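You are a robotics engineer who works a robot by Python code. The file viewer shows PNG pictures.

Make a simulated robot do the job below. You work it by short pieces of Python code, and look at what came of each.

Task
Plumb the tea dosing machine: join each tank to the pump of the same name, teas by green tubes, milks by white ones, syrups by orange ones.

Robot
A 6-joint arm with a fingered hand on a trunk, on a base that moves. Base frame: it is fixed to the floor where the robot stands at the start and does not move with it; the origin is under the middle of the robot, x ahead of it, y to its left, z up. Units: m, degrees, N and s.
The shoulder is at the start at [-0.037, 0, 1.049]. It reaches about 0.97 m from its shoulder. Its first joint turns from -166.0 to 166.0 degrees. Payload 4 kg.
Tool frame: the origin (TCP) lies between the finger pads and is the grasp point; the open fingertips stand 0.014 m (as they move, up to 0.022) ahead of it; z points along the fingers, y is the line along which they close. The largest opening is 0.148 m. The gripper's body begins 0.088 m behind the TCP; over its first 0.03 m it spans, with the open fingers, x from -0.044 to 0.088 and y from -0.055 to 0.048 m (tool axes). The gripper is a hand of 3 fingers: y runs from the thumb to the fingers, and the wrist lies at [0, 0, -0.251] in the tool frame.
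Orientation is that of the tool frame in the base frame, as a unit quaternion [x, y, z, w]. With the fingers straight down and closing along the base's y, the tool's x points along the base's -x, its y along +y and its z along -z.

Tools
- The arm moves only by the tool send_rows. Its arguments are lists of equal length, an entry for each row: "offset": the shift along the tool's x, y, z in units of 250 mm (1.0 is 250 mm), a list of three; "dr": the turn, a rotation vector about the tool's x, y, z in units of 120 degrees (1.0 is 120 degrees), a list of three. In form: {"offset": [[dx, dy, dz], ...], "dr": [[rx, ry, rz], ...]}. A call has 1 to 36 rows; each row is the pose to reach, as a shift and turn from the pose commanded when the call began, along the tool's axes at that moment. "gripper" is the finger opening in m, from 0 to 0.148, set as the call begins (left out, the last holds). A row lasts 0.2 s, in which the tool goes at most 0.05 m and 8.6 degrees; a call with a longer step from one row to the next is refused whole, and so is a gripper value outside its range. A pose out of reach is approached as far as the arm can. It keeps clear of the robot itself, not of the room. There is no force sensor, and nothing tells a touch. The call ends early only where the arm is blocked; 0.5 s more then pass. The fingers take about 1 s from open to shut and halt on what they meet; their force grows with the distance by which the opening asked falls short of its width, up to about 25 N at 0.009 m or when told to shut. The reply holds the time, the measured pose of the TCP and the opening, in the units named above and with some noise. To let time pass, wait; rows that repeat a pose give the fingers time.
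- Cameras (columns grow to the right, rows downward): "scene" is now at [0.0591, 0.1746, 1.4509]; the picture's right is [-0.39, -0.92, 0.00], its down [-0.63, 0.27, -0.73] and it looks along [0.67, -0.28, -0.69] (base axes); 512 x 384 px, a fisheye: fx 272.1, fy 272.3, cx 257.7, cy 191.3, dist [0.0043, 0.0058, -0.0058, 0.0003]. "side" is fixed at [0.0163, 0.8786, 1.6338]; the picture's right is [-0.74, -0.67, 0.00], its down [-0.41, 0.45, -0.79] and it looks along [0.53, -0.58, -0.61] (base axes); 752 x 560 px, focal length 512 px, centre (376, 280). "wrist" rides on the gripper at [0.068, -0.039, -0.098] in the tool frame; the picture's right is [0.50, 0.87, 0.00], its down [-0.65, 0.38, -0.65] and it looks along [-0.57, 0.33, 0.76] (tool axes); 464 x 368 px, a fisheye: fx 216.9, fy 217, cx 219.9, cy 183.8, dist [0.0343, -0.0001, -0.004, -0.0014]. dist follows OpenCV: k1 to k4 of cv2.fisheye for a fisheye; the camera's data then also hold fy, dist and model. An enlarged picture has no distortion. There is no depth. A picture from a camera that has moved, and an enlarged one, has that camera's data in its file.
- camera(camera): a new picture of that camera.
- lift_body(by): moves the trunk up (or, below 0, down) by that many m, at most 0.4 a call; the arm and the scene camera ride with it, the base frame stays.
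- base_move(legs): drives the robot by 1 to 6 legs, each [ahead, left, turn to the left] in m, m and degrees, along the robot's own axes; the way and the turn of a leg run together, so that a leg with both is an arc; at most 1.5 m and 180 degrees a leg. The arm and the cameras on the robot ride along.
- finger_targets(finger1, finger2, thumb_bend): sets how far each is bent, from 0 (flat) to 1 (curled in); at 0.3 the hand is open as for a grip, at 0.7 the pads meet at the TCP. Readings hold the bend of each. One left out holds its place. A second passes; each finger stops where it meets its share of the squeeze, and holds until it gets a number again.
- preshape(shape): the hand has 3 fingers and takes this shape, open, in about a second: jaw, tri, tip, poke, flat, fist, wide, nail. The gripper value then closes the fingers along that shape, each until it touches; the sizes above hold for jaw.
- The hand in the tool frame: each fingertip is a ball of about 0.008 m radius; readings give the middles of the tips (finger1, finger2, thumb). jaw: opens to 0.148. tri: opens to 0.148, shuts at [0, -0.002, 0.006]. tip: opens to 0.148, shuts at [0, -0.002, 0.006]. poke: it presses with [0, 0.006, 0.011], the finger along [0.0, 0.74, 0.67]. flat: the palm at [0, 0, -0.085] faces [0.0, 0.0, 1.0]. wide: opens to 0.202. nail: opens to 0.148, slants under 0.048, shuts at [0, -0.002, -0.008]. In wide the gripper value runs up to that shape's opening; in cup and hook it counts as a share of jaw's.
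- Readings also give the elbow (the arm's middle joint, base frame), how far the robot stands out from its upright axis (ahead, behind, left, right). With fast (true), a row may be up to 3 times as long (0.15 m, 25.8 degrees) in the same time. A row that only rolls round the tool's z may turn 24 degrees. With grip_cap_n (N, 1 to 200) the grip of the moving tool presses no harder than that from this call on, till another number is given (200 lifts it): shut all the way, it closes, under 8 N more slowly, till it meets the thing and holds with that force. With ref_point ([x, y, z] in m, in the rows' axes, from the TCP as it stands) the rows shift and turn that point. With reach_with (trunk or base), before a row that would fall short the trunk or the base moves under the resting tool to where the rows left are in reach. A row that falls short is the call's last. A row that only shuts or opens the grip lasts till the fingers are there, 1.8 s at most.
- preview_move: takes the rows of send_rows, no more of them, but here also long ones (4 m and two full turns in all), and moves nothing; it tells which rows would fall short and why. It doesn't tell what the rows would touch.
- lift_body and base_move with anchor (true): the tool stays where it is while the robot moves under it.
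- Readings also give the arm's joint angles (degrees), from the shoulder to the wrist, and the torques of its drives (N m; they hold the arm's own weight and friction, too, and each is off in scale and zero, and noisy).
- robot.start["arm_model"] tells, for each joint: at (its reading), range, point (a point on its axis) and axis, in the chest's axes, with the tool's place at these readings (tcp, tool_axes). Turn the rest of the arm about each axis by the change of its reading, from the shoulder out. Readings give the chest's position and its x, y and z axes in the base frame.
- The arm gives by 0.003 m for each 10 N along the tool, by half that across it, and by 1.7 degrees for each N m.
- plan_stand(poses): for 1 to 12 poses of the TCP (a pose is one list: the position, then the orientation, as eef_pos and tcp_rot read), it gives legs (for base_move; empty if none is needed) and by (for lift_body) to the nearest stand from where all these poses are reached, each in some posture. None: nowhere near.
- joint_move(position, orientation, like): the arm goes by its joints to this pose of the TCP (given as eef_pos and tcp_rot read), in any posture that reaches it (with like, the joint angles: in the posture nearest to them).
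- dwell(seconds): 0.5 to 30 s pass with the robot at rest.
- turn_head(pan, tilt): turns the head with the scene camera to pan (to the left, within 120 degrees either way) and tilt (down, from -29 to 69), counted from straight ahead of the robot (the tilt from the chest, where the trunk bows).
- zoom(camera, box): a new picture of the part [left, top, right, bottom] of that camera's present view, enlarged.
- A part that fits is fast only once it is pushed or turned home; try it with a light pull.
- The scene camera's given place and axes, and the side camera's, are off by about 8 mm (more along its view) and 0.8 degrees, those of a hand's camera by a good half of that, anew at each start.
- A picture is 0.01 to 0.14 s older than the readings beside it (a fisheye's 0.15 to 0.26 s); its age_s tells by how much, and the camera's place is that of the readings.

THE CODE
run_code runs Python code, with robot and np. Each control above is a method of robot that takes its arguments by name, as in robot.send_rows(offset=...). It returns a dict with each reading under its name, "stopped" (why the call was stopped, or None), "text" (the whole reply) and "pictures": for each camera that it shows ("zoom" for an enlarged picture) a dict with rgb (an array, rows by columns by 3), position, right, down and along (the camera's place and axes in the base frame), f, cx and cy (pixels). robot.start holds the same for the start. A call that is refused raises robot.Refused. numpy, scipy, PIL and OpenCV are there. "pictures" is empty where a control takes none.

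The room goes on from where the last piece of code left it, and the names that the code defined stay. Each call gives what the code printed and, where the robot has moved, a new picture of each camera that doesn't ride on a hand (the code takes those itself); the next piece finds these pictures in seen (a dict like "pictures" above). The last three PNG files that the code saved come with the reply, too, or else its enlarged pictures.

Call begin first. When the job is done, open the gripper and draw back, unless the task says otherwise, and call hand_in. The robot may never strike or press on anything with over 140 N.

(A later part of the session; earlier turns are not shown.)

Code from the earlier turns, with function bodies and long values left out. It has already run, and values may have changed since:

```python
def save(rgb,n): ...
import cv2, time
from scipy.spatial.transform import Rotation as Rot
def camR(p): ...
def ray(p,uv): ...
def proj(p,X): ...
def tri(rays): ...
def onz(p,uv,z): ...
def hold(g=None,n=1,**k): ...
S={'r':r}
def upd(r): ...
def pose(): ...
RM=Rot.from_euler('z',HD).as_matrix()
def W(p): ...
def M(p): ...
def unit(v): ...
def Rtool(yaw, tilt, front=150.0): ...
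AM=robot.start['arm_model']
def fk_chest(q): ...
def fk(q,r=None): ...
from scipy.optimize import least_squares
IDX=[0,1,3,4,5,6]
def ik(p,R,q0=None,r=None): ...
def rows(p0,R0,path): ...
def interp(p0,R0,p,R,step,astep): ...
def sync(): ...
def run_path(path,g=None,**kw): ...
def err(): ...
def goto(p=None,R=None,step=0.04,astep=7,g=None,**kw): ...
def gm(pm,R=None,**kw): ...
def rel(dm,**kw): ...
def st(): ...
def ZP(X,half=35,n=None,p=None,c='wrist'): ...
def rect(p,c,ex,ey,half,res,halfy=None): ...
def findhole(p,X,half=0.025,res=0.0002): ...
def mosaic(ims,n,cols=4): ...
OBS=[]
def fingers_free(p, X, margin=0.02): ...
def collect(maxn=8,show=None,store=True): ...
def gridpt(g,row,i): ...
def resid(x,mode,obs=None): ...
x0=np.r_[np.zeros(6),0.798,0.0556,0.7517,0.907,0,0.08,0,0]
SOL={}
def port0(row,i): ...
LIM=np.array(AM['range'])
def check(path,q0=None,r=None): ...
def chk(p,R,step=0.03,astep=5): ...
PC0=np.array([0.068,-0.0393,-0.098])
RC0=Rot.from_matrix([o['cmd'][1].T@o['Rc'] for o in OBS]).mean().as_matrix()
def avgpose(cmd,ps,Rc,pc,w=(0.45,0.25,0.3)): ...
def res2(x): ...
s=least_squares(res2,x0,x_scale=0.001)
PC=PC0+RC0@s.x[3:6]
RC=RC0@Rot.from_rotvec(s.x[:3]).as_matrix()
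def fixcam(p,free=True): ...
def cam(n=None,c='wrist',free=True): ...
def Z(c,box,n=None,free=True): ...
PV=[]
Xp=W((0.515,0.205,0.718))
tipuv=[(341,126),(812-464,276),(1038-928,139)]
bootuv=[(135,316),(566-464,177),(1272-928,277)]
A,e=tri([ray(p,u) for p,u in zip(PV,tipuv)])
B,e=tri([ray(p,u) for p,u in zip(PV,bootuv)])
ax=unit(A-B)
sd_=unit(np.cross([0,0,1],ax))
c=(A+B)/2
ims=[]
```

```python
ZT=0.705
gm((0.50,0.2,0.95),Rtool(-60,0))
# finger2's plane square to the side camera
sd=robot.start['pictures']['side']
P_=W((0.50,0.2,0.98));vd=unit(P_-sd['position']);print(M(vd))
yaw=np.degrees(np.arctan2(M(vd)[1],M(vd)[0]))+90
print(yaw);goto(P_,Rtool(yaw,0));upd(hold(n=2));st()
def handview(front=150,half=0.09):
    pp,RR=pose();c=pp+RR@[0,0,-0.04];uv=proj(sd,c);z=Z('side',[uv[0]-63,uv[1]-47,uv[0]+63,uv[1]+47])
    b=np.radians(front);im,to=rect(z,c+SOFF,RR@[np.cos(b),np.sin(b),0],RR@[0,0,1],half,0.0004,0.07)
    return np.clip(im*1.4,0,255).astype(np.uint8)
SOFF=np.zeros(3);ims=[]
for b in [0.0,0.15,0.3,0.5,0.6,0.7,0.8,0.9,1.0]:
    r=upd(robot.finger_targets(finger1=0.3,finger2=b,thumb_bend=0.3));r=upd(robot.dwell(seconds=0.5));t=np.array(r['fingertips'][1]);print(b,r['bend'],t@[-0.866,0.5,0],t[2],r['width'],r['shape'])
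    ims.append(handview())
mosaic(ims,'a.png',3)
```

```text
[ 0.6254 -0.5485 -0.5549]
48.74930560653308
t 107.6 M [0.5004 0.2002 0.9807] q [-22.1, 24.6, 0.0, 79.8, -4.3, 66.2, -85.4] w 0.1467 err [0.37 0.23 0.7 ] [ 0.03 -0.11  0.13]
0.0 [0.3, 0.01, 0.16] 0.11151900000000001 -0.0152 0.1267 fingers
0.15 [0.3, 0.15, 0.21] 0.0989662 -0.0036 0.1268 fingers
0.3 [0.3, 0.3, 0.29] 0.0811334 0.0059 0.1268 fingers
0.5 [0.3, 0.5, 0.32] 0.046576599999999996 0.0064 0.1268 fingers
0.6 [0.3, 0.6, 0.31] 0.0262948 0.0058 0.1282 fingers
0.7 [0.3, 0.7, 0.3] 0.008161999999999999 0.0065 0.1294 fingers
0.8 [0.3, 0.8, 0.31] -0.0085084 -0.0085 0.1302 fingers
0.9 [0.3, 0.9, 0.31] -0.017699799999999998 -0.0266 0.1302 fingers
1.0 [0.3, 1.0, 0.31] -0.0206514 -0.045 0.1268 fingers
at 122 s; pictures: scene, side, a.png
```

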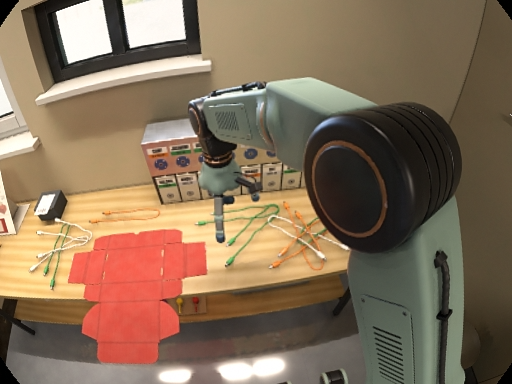

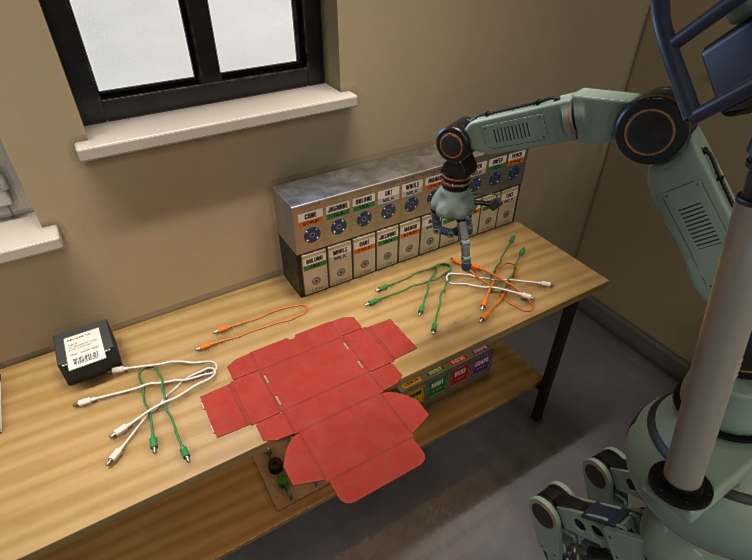

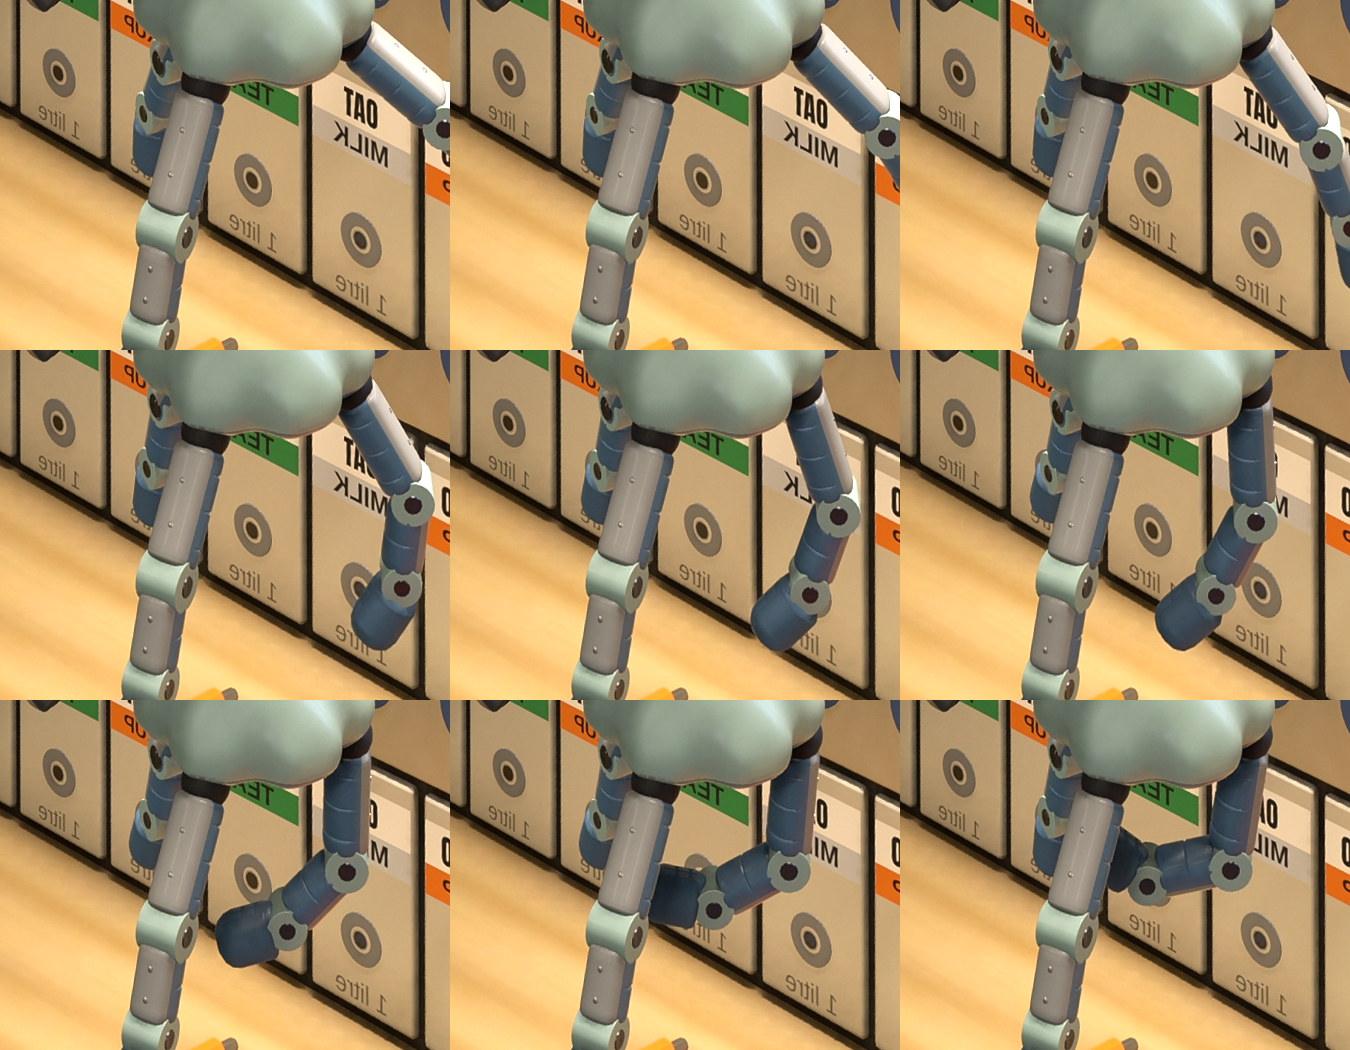

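```python
upd(robot.preshape(shape='jaw'))
PARK=(W((0.42,-0.28,1.1)),Rtool(0,0))
print(chk(*PARK));goto(*PARK);upd(hold(n=2));st()
def rawZ(c,box): return robot.zoom(camera=c,box=[int(b) for b in box])['pictures']['zoom']
CAL={}
for c,hh in [('scene',33),('side',47)]:
    p=robot.camera(camera=c)['pictures'][c];ims=[];CAL[c]=[]
    for row,i in [('T',0),('T',2),('T',5),('T',8),('P',0),('P',3),('P',6),('P',8)]:
        X=W(port0(row,i));uv=proj(p,X);h,w=p['rgb'].shape[:2]
        z=rawZ(c,[uv[0]-hh*w/h,uv[1]-hh,uv[0]+hh*w/h,uv[1]+hh]);Y,sc,rad,rms,im=findhole(z,X,0.04,0.0004);ims.append(im)
        print(c,row,i,np.round((M(Y)-port0(row,i))*1000,1),sc,rad,rms);CAL[c].append((X,Y,camR(z),np.array(z['position']),sc,rms))
    mosaic(ims,c+'.png',8)
```

```text
{'q': array([ 35.1,  15.6,   0. ,  75.7,   6. ,  80.3, -95.8]), 'maxstep': np.float64(3.7), 'err': np.float64(0.0), 'min5': np.float64(65.3), 'lim': False}
t 126.1 M [ 0.4192 -0.2788  1.101 ] q [35.3, 15.5, 0.0, 76.1, 6.1, 80.0, -96.1] w 0.1477 err [-0.8  1.2  1. ] [-0.01 -0.11  0.03]
scene T 0 [ -0.  -3. -21.] 0.98344475 0.004643015552000485 0.00012301567892409224
scene T 2 [ -0.   -3.4 -21.6] 0.8956807 0.0046060813232184205 0.00013180972060447828
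scene T 5 [ -0.   -4.7 -22.9] 0.9196259 0.00462226613473308 0.00015396505573893766
scene T 8 [ -0.   -6.7 -24.2] 1.0482706 0.004686227449857967 0.00010047178282866381
scene P 0 [ -0.   -3.4 -19.7] 1.0136795 0.004353146483572197 0.00013865092897233426
scene P 3 [ -0.   -4.1 -21. ] 0.8545484 0.004548541398740703 0.00013341766537675813
scene P 6 [ -0.   -5.2 -21.8] 0.8725787 0.004492419824621232 0.00011152373859073719
scene P 8 [ -0.   -6.6 -22.7] 1.3546243 0.004436754240177765 0.00013294468933647675
side T 0 [-0.  12.3 18.2] 0.9228485 0.004347686741609917 0.00011553380108473393
side T 2 [-0.  14.8 19.5] 0.9327656 0.004379337678047469 0.00014485714253357405
side T 5 [-0.  19.1 21.4] 0.8281804 0.004418666704611836 0.00012047845689117731
side T 8 [-0.  24.  23.2] 0.9983968 0.004374994998012576 0.0001008425544521785
side P 0 [-0.  12.2 15.6] 0.9761043 0.004311530249142074 0.00012206470908155987
side P 3 [-0.  15.6 17.2] 0.9330102 0.004382713582739145 0.00011985912882015675
side P 6 [-0.  19.9 18.8] 0.8299682 0.004214072053903695 9.586782070116392e-05
side P 8 [-0.  23.1 19.8] 1.1783876 0.004062141307033921 0.00014096270213142116
at 126 s; pictures: scene, side, scene.png, side.png
```

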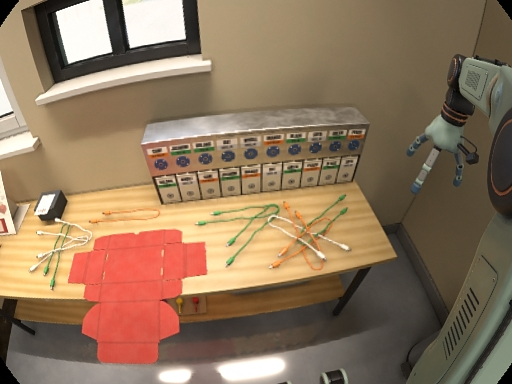

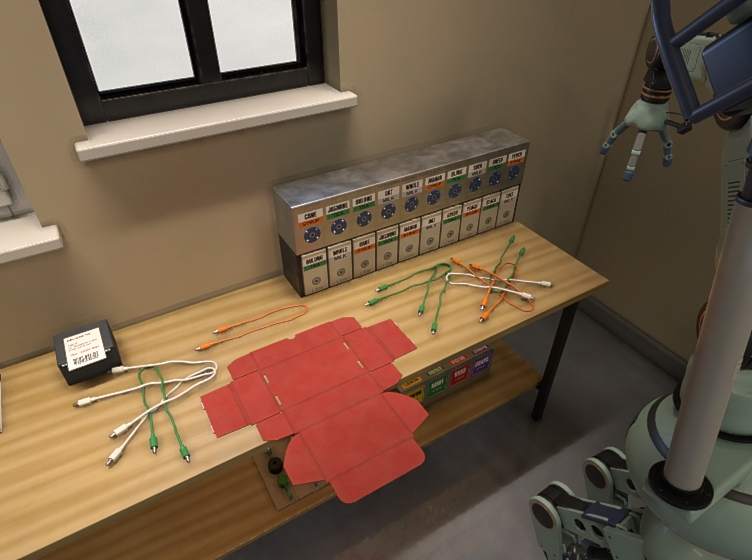

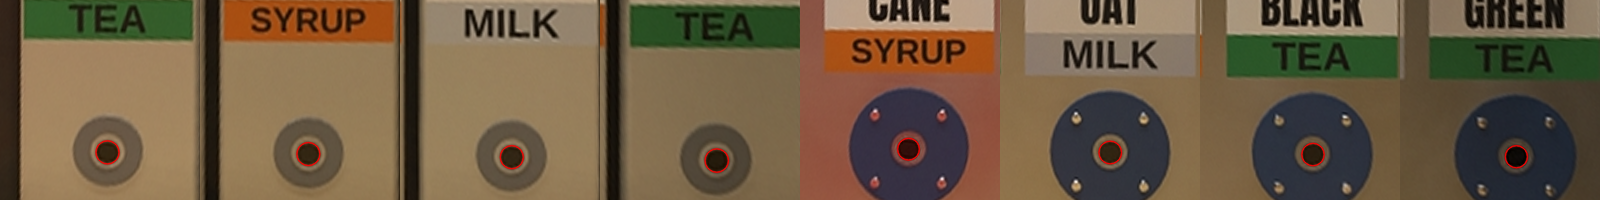

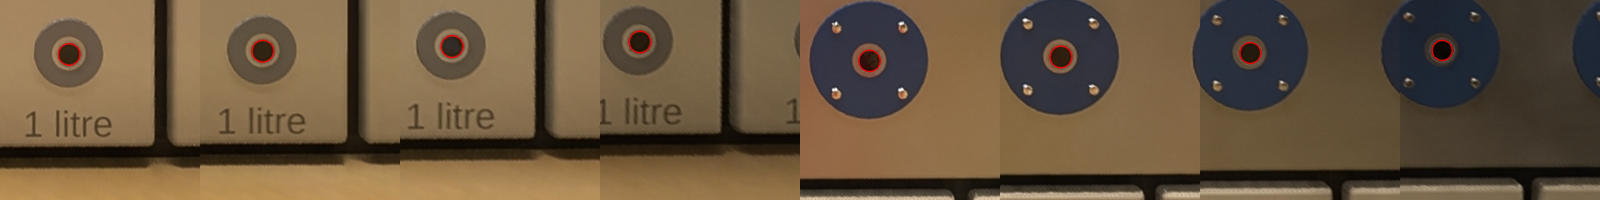

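```python
COR={}
for c in CAL:
    def f(x):
        o=[]
        for X,Y,Rc,pc,sc_,rms in CAL[c]:
            d=Rc.T@unit(Y-pc);q=(Rc@Rot.from_rotvec(x[:3]).as_matrix()).T@(X-pc-Rc@x[3:]);o+=list((q[:2]/q[2]-d[:2]/d[2])*q[2]/0.0004)
        return np.r_[o,x[:3]/0.014,x[3:]/0.01]
    s=least_squares(f,np.zeros(6),x_scale=0.01);COR[c]=s.x;print(c,np.degrees(s.x[:3]),s.x[3:],np.std(s.fun))
def fixfixed(p,c):
    p=dict(p);Rc=camR(p);x=COR[c];p['position']=p['position']+Rc@x[3:];p['right'],p['down'],p['along']=(Rc@Rot.from_rotvec(x[:3]).as_matrix()).T;return p
def cam(n=None,c='wrist',free=True):
    p=robot.camera(camera=c)['pictures'][c]
    if n: save(p['rgb'],n)
    return fixcam(p,free) if c=='wrist' else fixfixed(p,c)
def Z(c,box,n=None,free=True):
    p=rawZ(c,box)
    if n: save(p['rgb'],n)
    return fixcam(p,free) if c=='wrist' else fixfixed(p,c)
def topview(u0,u1,v0,v1,n='a.png',c='scene',res=0.0006,tile=0.22,z=0.710,gain=1.25,grid=0.05):
    # picture: up = +u (towards machine), left = +v
    p=cam(c=c);h,w=p['rgb'].shape[:2]
    nu=max(1,int(np.ceil((u1-u0)/tile)));nv=max(1,int(np.ceil((v1-v0)/tile)))
    tu=int((u1-u0)/nu/res);tv=int((v1-v0)/nv/res);out=np.zeros((tu*nu,tv*nv,3),np.uint8)
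    for a in range(nu):
        for b in range(nv):
            cu=u1-(a+.5)*tu*res;cv_=v1-(b+.5)*tv*res;hu=tu*res/2;hv=tv*res/2
            uv=proj(p,[W((cu+i*hu,cv_+j*hv,z)) for i in(-1,1) for j in(-1,1)])
            lo=np.clip(uv.min(0)-6,0,[w-12,h-12]);hi=np.clip(uv.max(0)+6,lo+11,[w,h])
            zz=Z(c,[lo[0],lo[1],hi[0],hi[1]]);im,_=rect(zz,W((cu,cv_,z)),W((0,-1,0)),W((-1,0,0)),hv,res,hu)
            im0,_=rect(p,W((cu,cv_,z)),W((0,-1,0)),W((-1,0,0)),hv,res,hu)
            bad=(im[...,0]>200)&(im[...,1]<60)&(im[...,2]>200);im[bad]=im0[bad]
            out[a*tu:(a+1)*tu,b*tv:(b+1)*tv]=im[:tu,:tv]
    out=np.clip(out*gain,0,255).astype(np.uint8)
    for u in np.arange(np.ceil(u0/grid)*grid,u1,grid):
        y=int((u1-u)/res);cv2.putText(out,'%.2f'%u,(2,y+4),0,0.42,(0,0,200))
        for v in np.arange(np.ceil(v0/grid)*grid,v1,grid):
            x=int((v1-v)/res);cv2.drawMarker(out,(x,y),(0,0,220),cv2.MARKER_CROSS,5)
    for v in np.arange(np.ceil(v0/grid)*grid,v1,grid):
        x=int((v1-v)/res);cv2.putText(out,'%.2f'%v,(x-16,out.shape[0]-4),0,0.42,(0,0,200))
    if n: save(out,n)
    S['tv']=(u1,v1,res,z);return out
def tv(x,y): u1,v1,res,z=S['tv'];return np.array([u1-y*res,v1-x*res,z])
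topview(0.40,0.83,-0.36,0.34);
```

```text
scene [ 0.2966 -0.1443 -0.1891] [-0.0017 -0.0103 -0.0107] 0.35266683975829227
side [-0.4688  0.4059  0.1339] [ 0.0025 -0.0007 -0.0016] 0.19973969799918576
at 126 s; pictures: a.png
```

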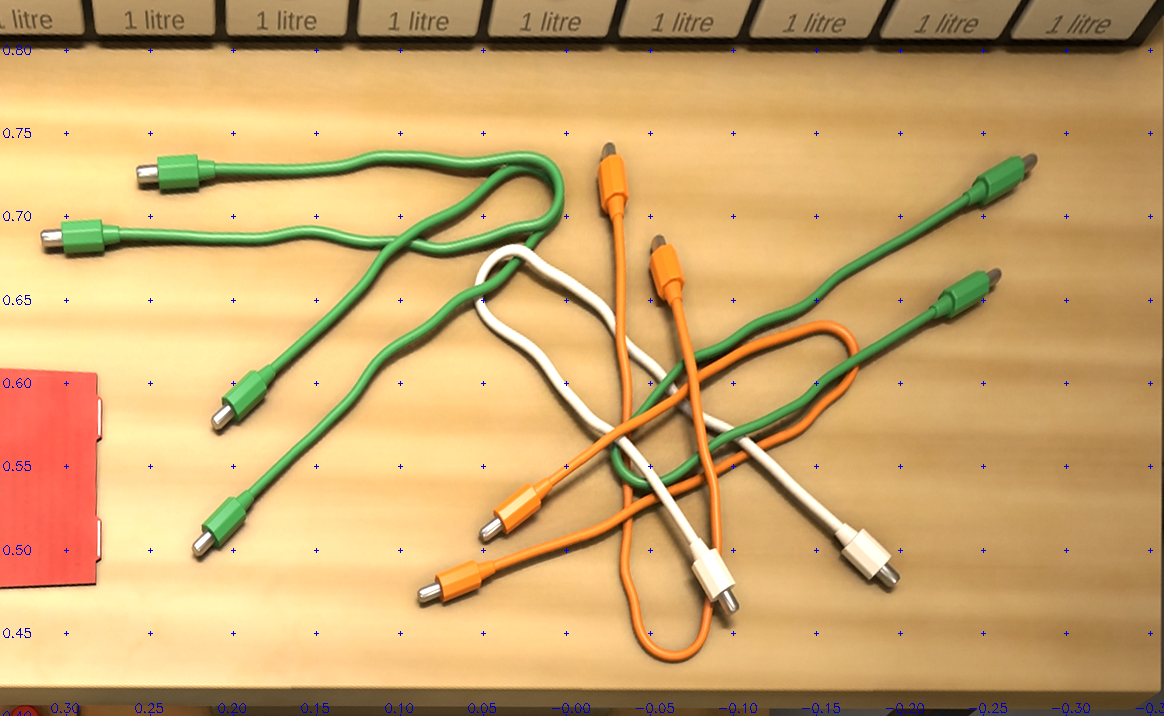

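```python
TILT=35
REAR=np.array([0.866,-0.5,0]);LAT=np.array([0.5,0.866,0]);ZZ=np.array([0,0,1.])
PINCH=0.0087*REAR+0.006*ZZ
def tips():
    t=np.array(S['r']['fingertips']);return np.round(np.c_[t@REAR,t@LAT,t[:,2]]*1000,1)
def fing(b,b2=None,b3=None):
    k=dict(finger1=b,thumb_bend=b if b3 is None else b3)
    if b2 is not None:k['finger2']=b2
    return upd(robot.finger_targets(**k))
def tcp_for(pm,R,pt=None): return W(pm)-R@(PINCH if pt is None else pt)
def gp(pm,R=None,**kw):
    R=S['cmd'][1] if R is None else R; return goto(tcp_for(pm,R),R,**kw)
def pinchpos(): p,R=pose();return M(p+R@PINCH)
fing(0.4,1.0);fing(0.62);upd(robot.dwell(seconds=0.5));print(tips(),S['r']['bend'])
for b in [0.64,0.66,0.6,0.62]:
    fing(b);upd(robot.dwell(seconds=0.5));print(b,tips()[[0,2]].ravel(),S['r']['bend'])
for pm,y in [((0.688,0.29,0.714),90),((0.62,0.27,0.714),0),((0.726,0.233,0.714),90),((0.52,0.206,0.714),135),((0.52,0.206,0.714),-225)]:
    R=Rtool(y,TILT);print(pm,y,*ik(tcp_for(pm,R),R,[-20,50,0,60,0,40,-60-y]))
```

```text
[[ 12.   20.7   6. ]
 [ 22.   -0.2 -35.5]
 [ 10.3 -17.5   3.1]] [0.62, 0.95, 0.63]
0.64 [ 10.3  16.9   6.2   6.1 -10.7  -0.9] [0.64, 1.0, 0.65]
0.66 [ 7.2 13.5  6.   3.7 -6.6 -0.7] [0.66, 1.0, 0.67]
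0.6 [ 13.2  22.7   6.2   9.6 -16.5  -0.7] [0.6, 1.0, 0.61]
0.62 [ 12.2  20.    6.1   7.6 -12.9  -1. ] [0.62, 1.0, 0.63]
(0.688, 0.29, 0.714) 90 [ -11.8391   83.4407    0.       12.0856   34.6114   66.6953 -149.3232] 0.016433590348776162
(0.62, 0.27, 0.714) 0 [ -27.1524   53.3361    0.       81.5034   99.2269  -19.1761 -139.9514] 2.783326307134494e-16
(0.726, 0.233, 0.714) 90 [  -7.3405   83.2281    0.       12.0855   35.6432   65.5634 -153.1664] 0.034163033185926235
(0.52, 0.206, 0.714) 135 [  -9.2344   63.7835    0.       54.4554   27.0972   75.3319 -198.1951] 1.3090432099399117e-16
(0.52, 0.206, 0.714) -225 [ -9.2344  63.7835   0.      54.4554  27.0972  75.3319 161.8049] 2.1075807701949508e-16
at 135 s; pictures: scene, side
```

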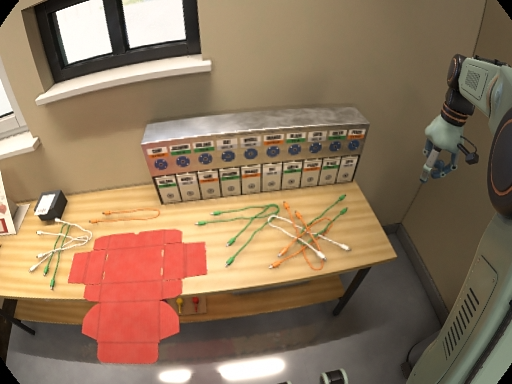

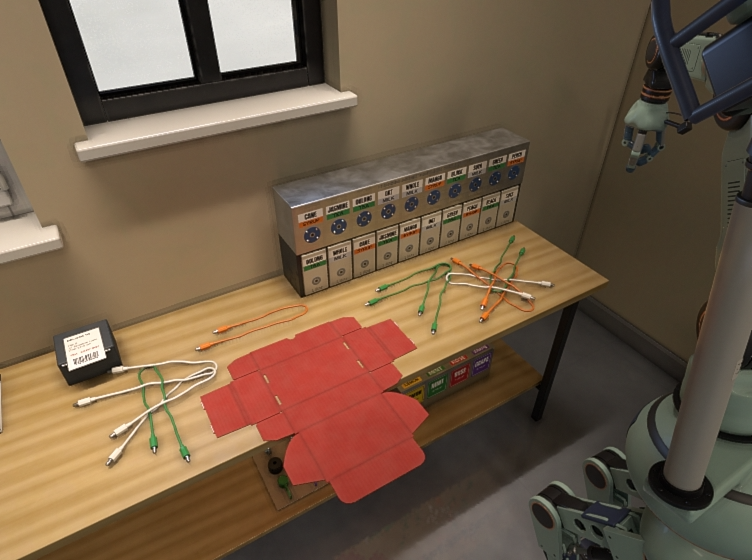

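```python
R=Rtool(0,TILT);print(chk(tcp_for((0.645,0.25,0.80),R),R))
gp((0.6,0.2,0.9),Rtool(0,15));gp((0.645,0.25,0.78),R);gp((0.645,0.25,0.725),R,step=0.015);upd(hold(n=2));st()
cam('a.png')
for z in np.arange(0.722,0.7105,-0.001):
    gp((0.645,0.25,z),R);r=upd(hold(n=1));print(round(z,4),pinchpos(),r['joint torques'],tips()[[0,2]].ravel())
gp((0.645,0.25,0.725),R);
```

```text
{'q': array([-25. ,  45.1,   0. ,  80.8, -57.4,  20.9,  13.7]), 'maxstep': np.float64(8.7), 'err': np.float64(0.0), 'min5': np.float64(19.3), 'lim': False}
t 140.9 M [0.648  0.25   0.7348] q [-24.4, 53.3, 0.0, 78.5, -72.5, 17.8, 29.6] w 0.0184 err [-0.71  0.05 -0.1 ] [ 0.25  0.19 -0.28]
0.722 [0.6437 0.2507 0.7238] [-0.9, -21.71, -0.4, -5.17, -0.15, 0.2, 0.02] [ 12.2  20.    6.1   7.6 -12.9  -1. ]
0.721 [0.6445 0.2516 0.7205] [-1.0, -22.16, -0.32, -5.27, -0.22, 0.17, 0.0] [ 12.2  20.    6.1   7.6 -12.9  -1. ]
0.72 [0.6444 0.2508 0.7221] [-1.01, -21.82, -0.38, -5.47, -0.12, 0.17, -0.01] [ 12.2  20.    6.1   7.6 -12.9  -1. ]
0.719 [0.6437 0.2501 0.7199] [-0.99, -21.71, -0.4, -5.49, -0.15, 0.19, -0.03] [ 12.2  20.    6.1   7.6 -12.9  -1. ]
0.718 [0.6445 0.2508 0.7187] [-1.05, -21.65, -0.3, -5.4, -0.13, 0.19, -0.02] [ 12.2  20.    6.1   7.6 -12.9  -1. ]
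0.717 [0.6439 0.2499 0.7188] [-0.83, -21.62, -0.44, -5.57, -0.13, 0.17, -0.02] [ 12.2  20.    6.1   7.6 -12.9  -1. ]
0.716 [0.6439 0.2508 0.7162] [-1.03, -21.62, -0.27, -5.39, -0.15, 0.16, 0.0] [ 12.2  20.    6.1   7.6 -12.9  -1. ]
0.715 [0.6441 0.2505 0.717 ] [-1.03, -21.54, -0.53, -5.4, -0.14, 0.19, 0.01] [ 12.2  20.    6.1   7.6 -12.9  -1. ]
0.714 [0.6446 0.2504 0.7152] [-1.3, -19.95, -0.32, -4.04, -0.06, 0.1, 0.02] [ 10.8  20.5   5.6   7.6 -12.9  -1. ]
0.713 [0.6438 0.2497 0.7141] [-1.3, -19.63, -0.43, -4.31, -0.08, 0.18, -0.04] [ 11.5  20.    4.2   7.6 -12.9  -1. ]
0.712 [0.6442 0.2506 0.7136] [-1.77, -19.2, -0.27, -3.51, 0.15, -0.18, -0.07] [ 12.   21.2   3.2   7.6 -12.9  -1. ]
0.711 [0.6434 0.2503 0.7143] [-2.12, -18.74, -0.31, -3.24, 0.19, -0.25, -0.07] [ 11.8  21.2   4.1   7.6 -12.9  -1. ]
at 153 s; pictures: scene, side, a.png
```

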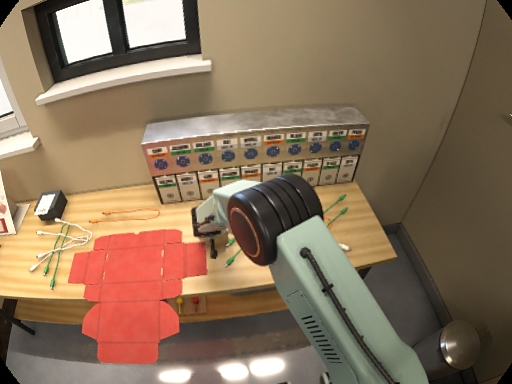

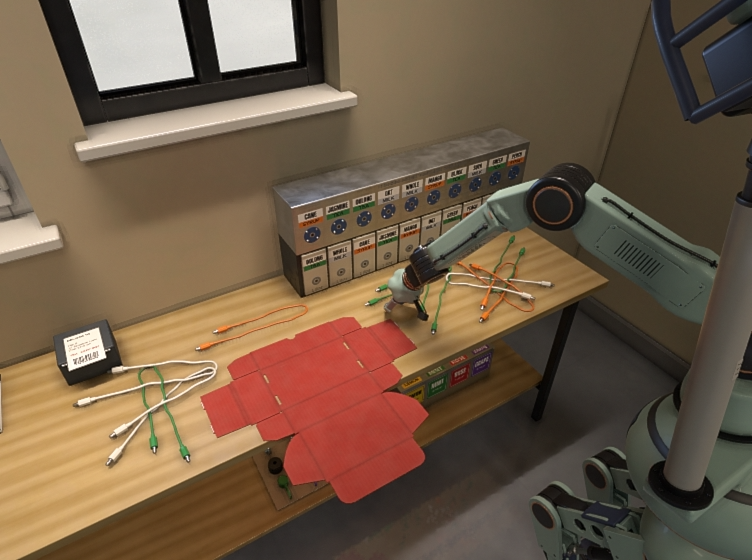

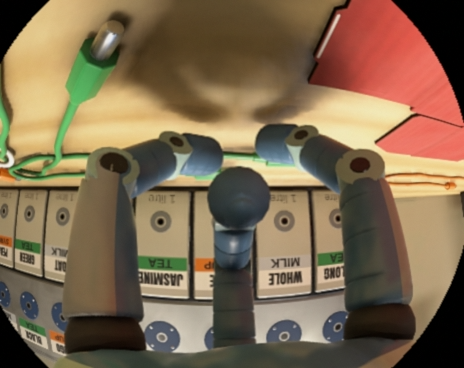

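```python
gp((0.645,0.2,0.82),Rtool(0,25),step=0.02)
def T3(): return np.round(np.array(S['r']['fingertips'])*1000,1).tolist()
def ft(f1=None,f2=None,th=None,wait=0.5):
    k={n:v for n,v in [('finger1',f1),('finger2',f2),('thumb_bend',th)] if v is not None}
    r=upd(robot.finger_targets(**k))
    if wait: r=upd(robot.dwell(seconds=wait))
    return r
ft(0.4,0.4,0.4,1.0);print(T3(),S['r']['bend'])
for th in [0.5,0.6,0.65,0.7,0.8,0.9,1.0]:
    ft(None,None,th);print(th,T3(),S['r']['bend'])
for b in [0.55,0.6,0.62,0.64,0.66]:
    ft(b,b);print(b,T3(),S['r']['bend'])
    if b==0.64: cam('a.png')
goto(W((0.645,0.2,0.82)),Rtool(0,25,90));upd(hold(n=2));cam('b.png');st()
uv=proj(cam(c='side'),pose()[0]);Z('side',[uv[0]-70,uv[1]-70,uv[0]+70,uv[1]+34],'c.png');
```

```text
[[55.1, 30.8, 5.1], [-51.1, 29.7, 5.5], [-0.1, -63.6, 6.3]] [0.4, 0.43, 0.42]
0.5 [[55.1, 30.8, 5.1], [-54.1, 31.6, 5.0], [-0.4, -44.5, 6.0]] [0.4, 0.4, 0.5]
0.6 [[55.1, 30.8, 5.1], [-54.1, 31.6, 5.0], [0.2, -26.6, 5.7]] [0.4, 0.4, 0.6]
0.65 [[55.1, 30.8, 5.1], [-54.1, 31.6, 5.0], [-0.5, -17.2, 5.9]] [0.4, 0.4, 0.65]
0.7 [[55.1, 30.8, 5.1], [-54.1, 31.6, 5.0], [0.0, -7.9, 5.9]] [0.4, 0.4, 0.7]
0.8 [[55.1, 30.8, 5.1], [-54.1, 31.6, 5.0], [0.1, 10.8, -10.4]] [0.4, 0.4, 0.85]
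0.9 [[55.1, 30.8, 5.1], [-54.1, 31.6, 5.0], [0.4, 21.9, -27.7]] [0.4, 0.4, 0.95]
1.0 [[55.1, 30.8, 5.1], [-54.1, 31.6, 5.0], [-0.6, 26.9, -43.2]] [0.4, 0.4, 1.0]
0.55 [[32.1, 17.8, 6.2], [-31.9, 18.3, 6.4], [-0.1, 28.0, -40.9]] [0.55, 0.55, 1.0]
0.6 [[22.8, 13.1, 6.0], [-23.9, 13.1, 5.4], [-0.3, 28.3, -39.1]] [0.6, 0.6, 1.0]
0.62 [[19.8, 10.8, 6.1], [-18.9, 11.0, 5.9], [0.0, 29.4, -39.7]] [0.62, 0.62, 1.0]
0.64 [[16.7, 9.1, 6.2], [-16.9, 9.5, 6.0], [-0.2, 28.7, -39.0]] [0.64, 0.64, 1.0]
0.66 [[14.0, 8.1, 6.1], [-13.9, 8.5, 6.2], [0.8, 28.7, -38.9]] [0.66, 0.66, 1.0]
t 178.3 M [0.6455 0.1993 0.8208] q [-19.5, 43.4, 0.0, 77.3, -24.7, 27.9, 38.2] w 0.0359 err [ 0.46 -0.72  0.8 ] [-0.14  0.05  0.01]
at 178 s; pictures: scene, side, a.png, b.png, c.png
```

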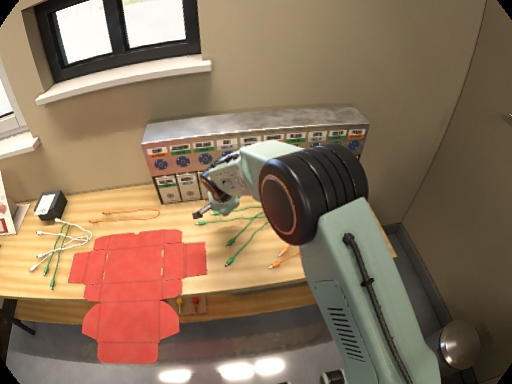

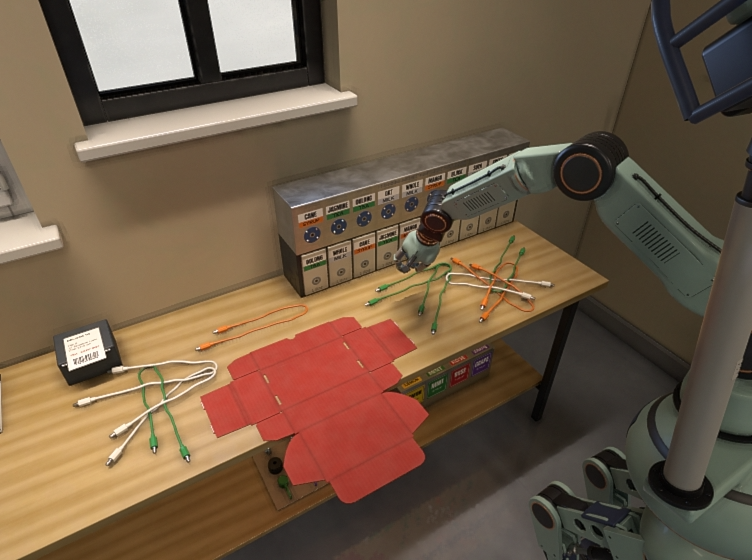

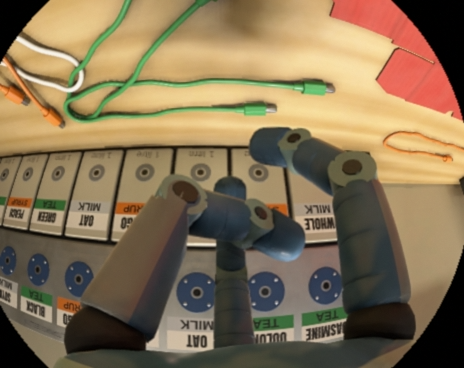

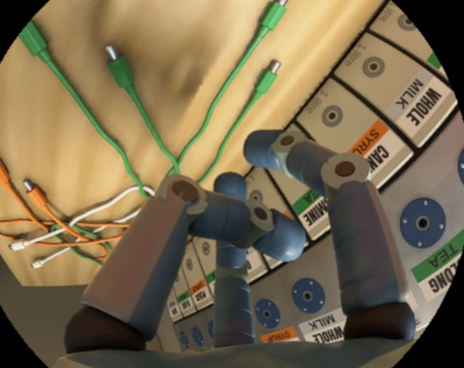

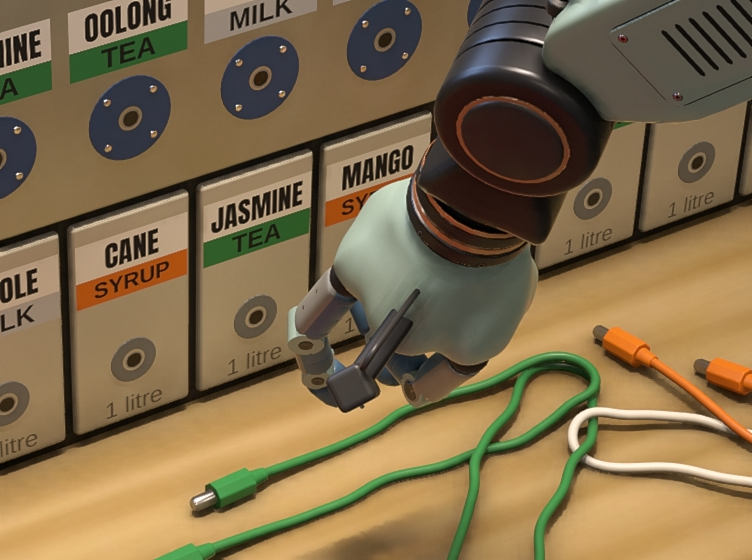

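```python
TILT=28;FR=90
PINCH=np.array([0,0.0087,0.006])
def RT(yaw,tilt=None): return Rtool(yaw,TILT if tilt is None else tilt,FR)
# plug model: x along axis, origin at the body's front face
BL=0.024;BW=0.007;SL=0.0128;SR=0.004;GRIP=0.014
def plugpts(c,Rp):
    a=np.radians(22.5+45*np.arange(8));rb=BW/np.cos(np.radians(22.5));cir=np.linspace(0,2*np.pi,24,endpoint=False)
    def ring(x,r,an): return c+np.c_[np.full(len(an),x),r*np.cos(an),r*np.sin(an)]@Rp.T
    return dict(body=np.r_[ring(0,rb,a),ring(-BL,rb,a)],spig=np.r_[ring(0,SR,cir),ring(SL-0.002,SR,cir),ring(SL,0.0028,cir)],boot=np.r_[ring(-BL,0.0046,cir),ring(-BL-0.010,0.0035,cir)])
def drawplug(im,p,c,Rp,col=(255,255,0),s=1):
    P=plugpts(c,Rp)
    for k,X in P.items():
        uv=proj(p,X)*s+(s-1)/2;h=cv2.convexHull(uv.astype(np.float32)).reshape(-1,2);cv2.polylines(im,[np.round(h*16).astype(np.int32)],True,col,1,cv2.LINE_AA,4)
        if k=='body':
            for r_ in(uv[:8],uv[8:]):cv2.polylines(im,[np.round(r_*16).astype(np.int32)],True,col,1,cv2.LINE_AA,4)
    return im
def nominal_plug(tilt=None):
    t=np.radians(TILT if tilt is None else tilt);ax=np.array([0,np.cos(t),np.sin(t)]);upv=np.array([0,np.sin(t),-np.cos(t)])
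    return PINCH+GRIP*ax,np.c_[ax,np.cross(upv,ax),upv]
ft(0.65,0.65);p=cam();pp,RR=p['tool'];c,Rp=nominal_plug()
z=ZP(pp+RR@c,60,None,p);im=z['rgb'].copy();drawplug(im,z,pp+RR@c,RR@Rp)
for t in S['r']['fingertips']:
    uv=proj(z,pp+RR@t);d=(pp+RR@t-z['position'])@z['along'];cv2.circle(im,tuple(int(x) for x in uv),int(0.008*z['f']/d),(255,0,0),1)
for k in(0.02,0.03,0.04): cv2.circle(im,tuple(int(x) for x in proj(z,pp+RR@(c+k*Rp[:,0]))),3,(255,0,255),-1)
save(im,'a.png')
gm((0.55,0.15,0.98),RT(0,10))
r=upd(robot.lift_body(by=-0.1));print(r['text']);sync();print(M(r['chest position']))
```

```text
time_s: 183.1
eef_pos: [0.5697, -0.0144, 0.8823]
tcp_rot: [0.799, 0.594, 0.054, 0.072]
width: 0.0359
shape: fingers
bend: [0.65, 0.65, 1.0]
fingertips: [[0.0144, 0.0085, 0.0063], [-0.015, 0.0077, 0.0058], [0.0006, 0.0285, -0.039]]
joint angles: [-17.1, 19.9, 0.0, 84.2, -7.9, 54.4, 20.5]
joint torques: [-0.02, -16.66, -0.36, -6.77, 0.04, -0.05, 0.01]
elbow: [0.2005, -0.0086, 1.2464]
trunk travel left (down, up): [-0.1, 0.217]
robot x, y, heading: [0.0012, -0.0013, -16.6]
stands out: [0.581, 0.317, 0.347, 0.26]
chest position: [-0.0595, 0.0177, 0.9542]
chest axes: [[0.935, -0.281, -0.2163], [0.2878, 0.9577, 0.0], [0.2071, -0.0623, 0.9763]]
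head pan, tilt: [-10.1, 44.9]
[-0.0621 -0.0001  0.9542]
at 183 s; pictures: scene, side, a.png
```

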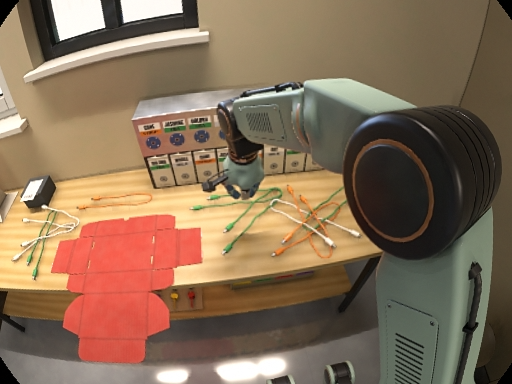

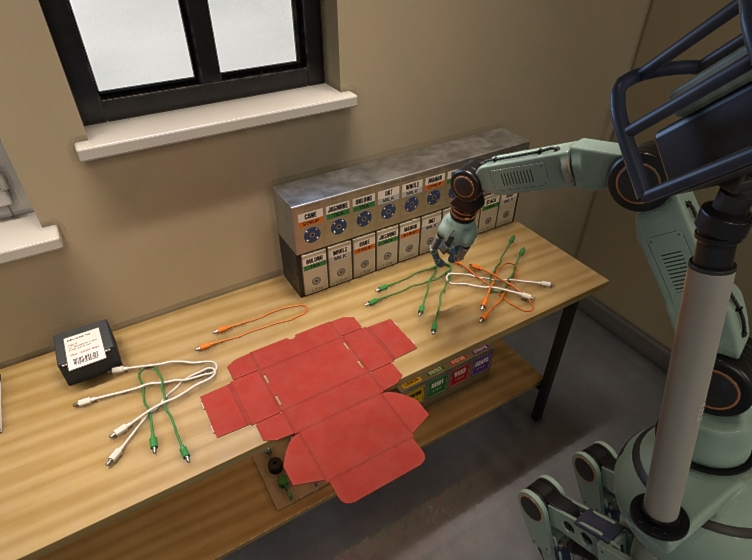

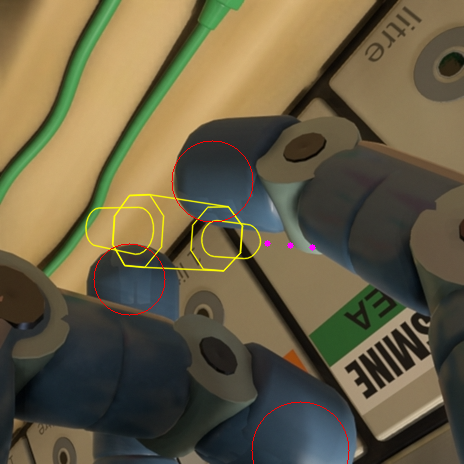

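```python
def chroma(rgb,s=1.0):
    f=cv2.GaussianBlur(rgb.astype(np.float32),(0,0),s)+6;L=np.log(f);return np.dstack([L[...,0]-L[...,1],L[...,2]-L[...,1]])
def samp(img,uv): 
    uv=np.asarray(uv,np.float32);sh=uv.shape[:-1];o=cv2.remap(img,uv[...,0].reshape(-1,sh[-1]),uv[...,1].reshape(-1,sh[-1]),cv2.INTER_LINEAR,borderMode=cv2.BORDER_REPLICATE)
    return o.reshape(sh+img.shape[2:])
def contour(p,c,Rp,parts=('body','boot'),ds=5):
    P=plugpts(c,Rp);U={k:proj(p,X).astype(np.float32) for k,X in P.items()};H={k:cv2.convexHull(U[k],returnPoints=False).ravel() for k in U}
    polys={k:U[k][H[k]] for k in U};out=[];tail=proj(p,c-Rp[:,0]*(BL+0.012));rt=0.0042*p['f']/((c-p['position'])@p['along'])
    for k in parts:
        h=H[k];cen=polys[k].mean(0)
        for i,j in zip(h,np.roll(h,-1)):
            a,b=U[k][i],U[k][j];Ln=np.linalg.norm(b-a)
            if k=='boot' and Ln<ds*2: continue
            n=np.array([b[1]-a[1],a[0]-b[0]])/(Ln+1e-9);n=n*np.sign(n@(a-cen));m=int(round(Ln/ds))
            for t in (np.arange(m)+.5)/max(m,1):
                u=a+(b-a)*t
                if any(cv2.pointPolygonTest(polys[o],(float(u[0]),float(u[1])),True)>-3 for o in polys if o!=k and not(o=='spig' and Rp[:,0]@(c-p['position'])>0)): continue
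                out.append((Rp.T@(P[k][i]+(P[k][j]-P[k][i])*t-c),u,n))
    return [np.array(x) for x in zip(*out)]
def fitplug(pics,c,Rp,sig,widths=(3.0,2.0,1.2,0.8,0.6),occl=None,show=None,fg=None):
    # sig: prior sigmas [x,y,z (m), roll,pitch,yaw (rad)] in the plug's first axes
    c0,R0=c.copy(),Rp.copy();x=np.zeros(6);sig=np.array(sig,float);CH=[chroma(p['rgb']) for p in pics]
    def ps(x): return c0+R0@x[:3]+(R0@Rot.from_rotvec(x[3:]).as_matrix()-R0)@[GRIP,0,0],R0@Rot.from_rotvec(x[3:]).as_matrix()
    for wmm in widths:
        c,Rp=ps(x);data=[]
        for k,(p,ch) in enumerate(zip(pics,CH)):
            L,u,n=contour(p,c,Rp);sc=p['f']/((c-p['position'])@p['along'])/1000
            mk=np.zeros(ch.shape[:2],np.uint8);cv2.fillConvexPoly(mk,cv2.convexHull(proj(p,plugpts(c,Rp)['body']).astype(np.int32)),1);mk=cv2.erode(mk,np.ones((9,9)))
            oc=occl[k] if occl else np.zeros_like(mk)
            f_=np.median(ch[(mk>0)&(oc==0)],0) if fg is None else np.array(fg)
            D=np.linalg.norm(ch-f_,axis=2).astype(np.float32);w=int(wmm*sc)+4;t=np.arange(-w,w+1)
            pr=samp(D,u[:,None]+t[None,:,None]*n[:,None]);g=pr[:,4:]-pr[:,:-4];g=g*np.exp(-(pr[:,:-4]/0.3)**2);tt=t[2:-2]
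            j=g.argmax(1);gm_=g.max(1);off=[]
            for r_,jj in zip(pr,j):
                a=r_[max(0,jj-1):jj+7];lo,hi=a[0],a[-1];d=np.clip(np.diff(a),0,None);off.append(t[max(0,jj-1)]+(d*(np.arange(len(d))+.5)).sum()/(d.sum()+1e-9))
            e=u+np.array(off)[:,None]*n;ok=(gm_>0.07)&(samp(oc.astype(np.float32),e[None])[0]<0.1)&(samp(oc.astype(np.float32),u[None])[0]<0.1)&(e.min(1)>2)&(e.max(1)<461)
            data.append((p,L[ok],e[ok],n[ok],sc,len(ok)))
        def f(x):
            c,Rp=ps(x);o=[]
            for p,L,e,n,sc,_ in data:
                if len(L)>1:o.append(((proj(p,c+L@Rp.T)-e)*n).sum(1)/sc/0.25)
            r=np.concatenate(o);k=max(1,wmm*1.2)
            return np.r_[np.sign(r)*k*np.sqrt(np.log1p((r/k)**2))*0.5,x/sig]
        s=least_squares(f,x,x_scale=[.001]*3+[.03]*3);x=s.x
    c,Rp=ps(x);r=np.concatenate([((proj(p,c+L@Rp.T)-e)*n).sum(1)/sc for p,L,e,n,sc,_ in data if len(L)>1])
    info=dict(x=np.r_[x[:3]*1000,np.degrees(x[3:])].round(2),inl=int((np.abs(r)<0.35).sum()),n=sum(d[5] for d in data),mad=round(float(np.median(np.abs(r))),3))
    ims=[]
    for p,L,e,n,sc,_ in data:
        im=cv2.resize(np.clip(p['rgb']*1.3,0,255).astype(np.uint8),None,fx=1.25,fy=1.25);drawplug(im,p,c,Rp,(255,0,255),1.25)
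        for q in e: cv2.circle(im,(int(q[0]*1.25),int(q[1]*1.25)),1,(0,255,255),-1)
        ims.append(im)
    if show: mosaic(ims,show,3)
    info['ims']=ims
    return c,Rp,info
def Ryaw(yaw,pitch=0): return RM@Rot.from_euler('ZY',[yaw,-pitch],degrees=True).as_matrix()
def yawpitch(Rp): a=M(Rp[:,0]);return np.degrees(np.arctan2(a[1],a[0])),np.degrees(np.arcsin(a[2]))
ZPL=0.712
pm=np.array([0.688,0.289,ZPL]);yaw=90
R=RT(yaw);print(ik(tcp_for(pm,R),R));print(chk(tcp_for(pm+[0,0,0.05],R),R))
```

```text
(array([-12.9067,  73.1187,   0.    ,  12.0848,  25.2599,  75.3782, -82.0224]), np.float64(0.009205472213262376))
{'q': array([-13.1,  69.2,   0. ,  12.1,  24.9,  78.7, -80.2]), 'maxstep': np.float64(20.8), 'err': np.float64(0.0097), 'min5': np.float64(48.0), 'lim': False}
at 183 s; pictures: none, as the robot has not moved
```

```python
gm((0.42,-0.28,1.05),RT(0,0));upd(hold(n=2));print(S['r']['stands out'],S['r']['joint angles'])
topview(0.15,1.0,0.2,1.25,'a.png',res=0.001,tile=0.3,grid=0.1)
Z('side',[450,260,752,560],'b.png');
```

```text
[0.478, 0.317, 0.347, 0.336] [37.2, 13.8, 0.0, 67.9, 7.3, 88.6, -36.8]
at 187 s; pictures: scene, side, a.png, b.png
```

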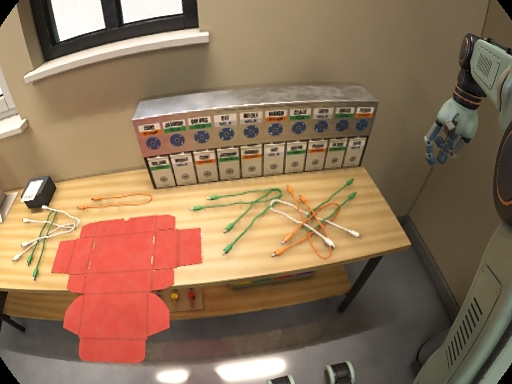

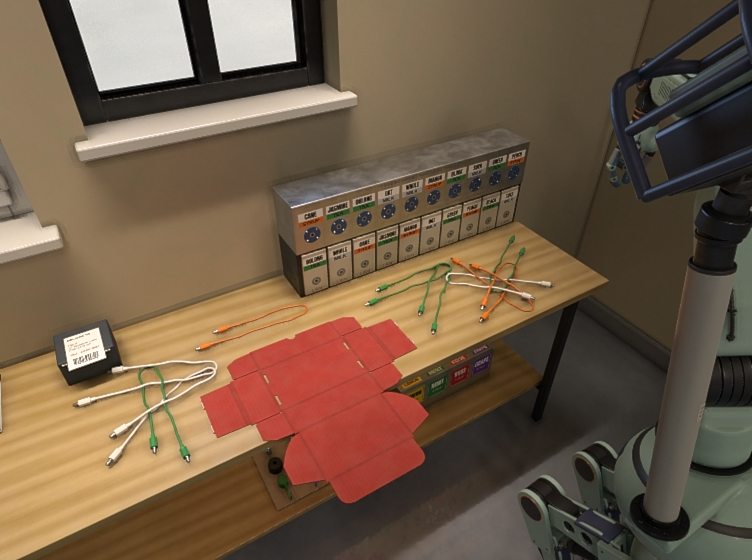

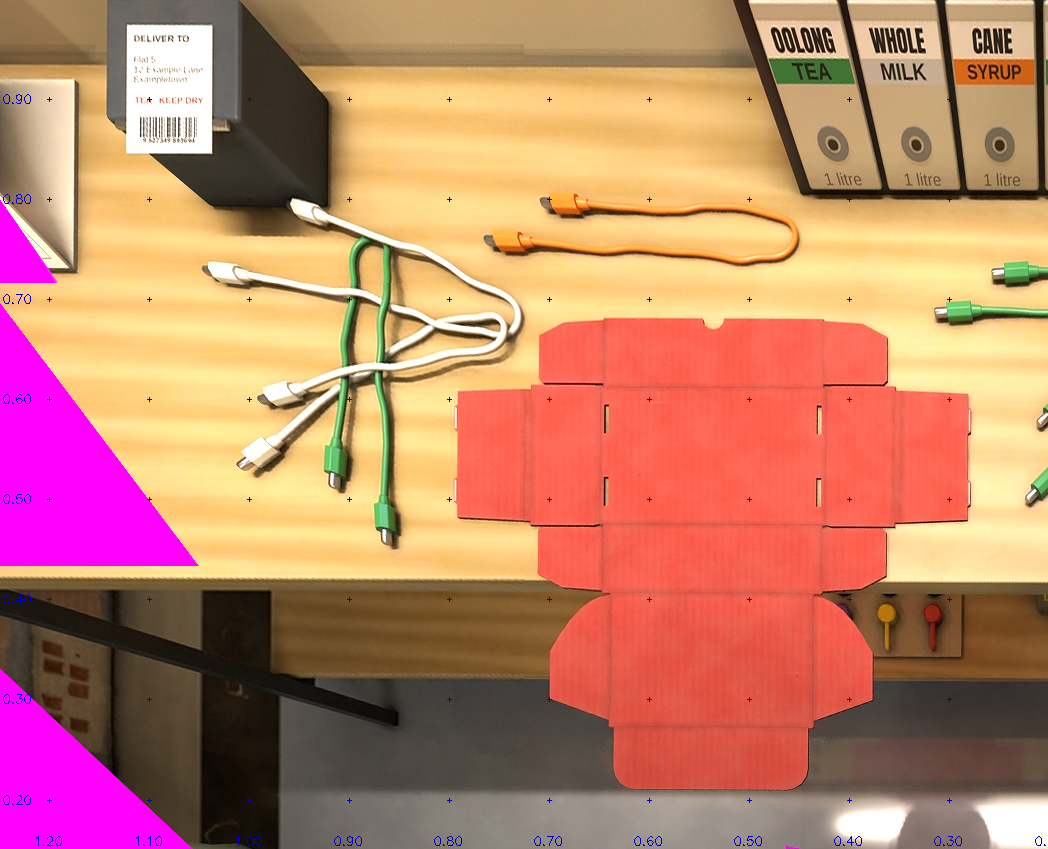

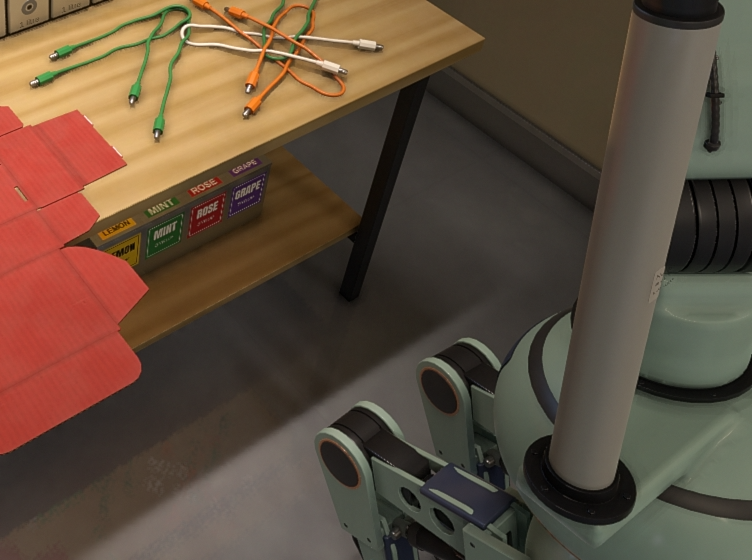

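```python
a=cam(c='scene');b=cam(c='side')
for n,u1,u2 in [('knee R',(340,370),(595,452)),('knee L',(281,381),(543,486)),('leg foot',(343,311),(538,420)),('shelf corner',(351,290),(545,378))]:
    X,e=tri([ray(a,u1),ray(b,u2)]);print(n,M(X),e)
r=upd(robot.base_move(legs=[[0.07,0,0]]));print(r['text']);sync();print(M(r['chest position']))
```

```text
knee R [ 0.1479 -0.1025  0.3872] [0.0007 0.0007]
knee L [0.154  0.1012 0.393 ] [0.0072 0.0072]
leg foot [ 0.4859 -0.3406 -0.026 ] [0.0009 0.0009]
shelf corner [ 0.5015 -0.3194  0.2195] [0.003 0.003]
time_s: 188.0
eef_pos: [0.3899, -0.4098, 1.0478]
tcp_rot: [0.803, 0.596, -0.001, -0.004]
width: 0.036
shape: fingers
bend: [0.65, 0.65, 1.0]
fingertips: [[0.0144, 0.0085, 0.0063], [-0.015, 0.0077, 0.0058], [0.0006, 0.0285, -0.039]]
joint angles: [37.2, 13.8, 0.0, 67.9, 7.4, 88.6, -36.8]
joint torques: [2.4, -14.92, -0.44, -6.86, 0.08, 0.21, -0.02]
elbow: [0.1825, -0.1348, 1.2722]
trunk travel left (down, up): [-0.099, 0.218]
robot x, y, heading: [0.0681, -0.0191, -16.7]
stands out: [0.478, 0.318, 0.347, 0.336]
chest position: [0.0085, -0.002, 0.956]
chest axes: [[0.935, -0.2811, -0.2161], [0.2879, 0.9577, 0.0], [0.207, -0.0622, 0.9764]]
head pan, tilt: [-10.1, 44.9]
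[0.0087 0.0005 0.956 ]
at 188 s; pictures: scene, side
```

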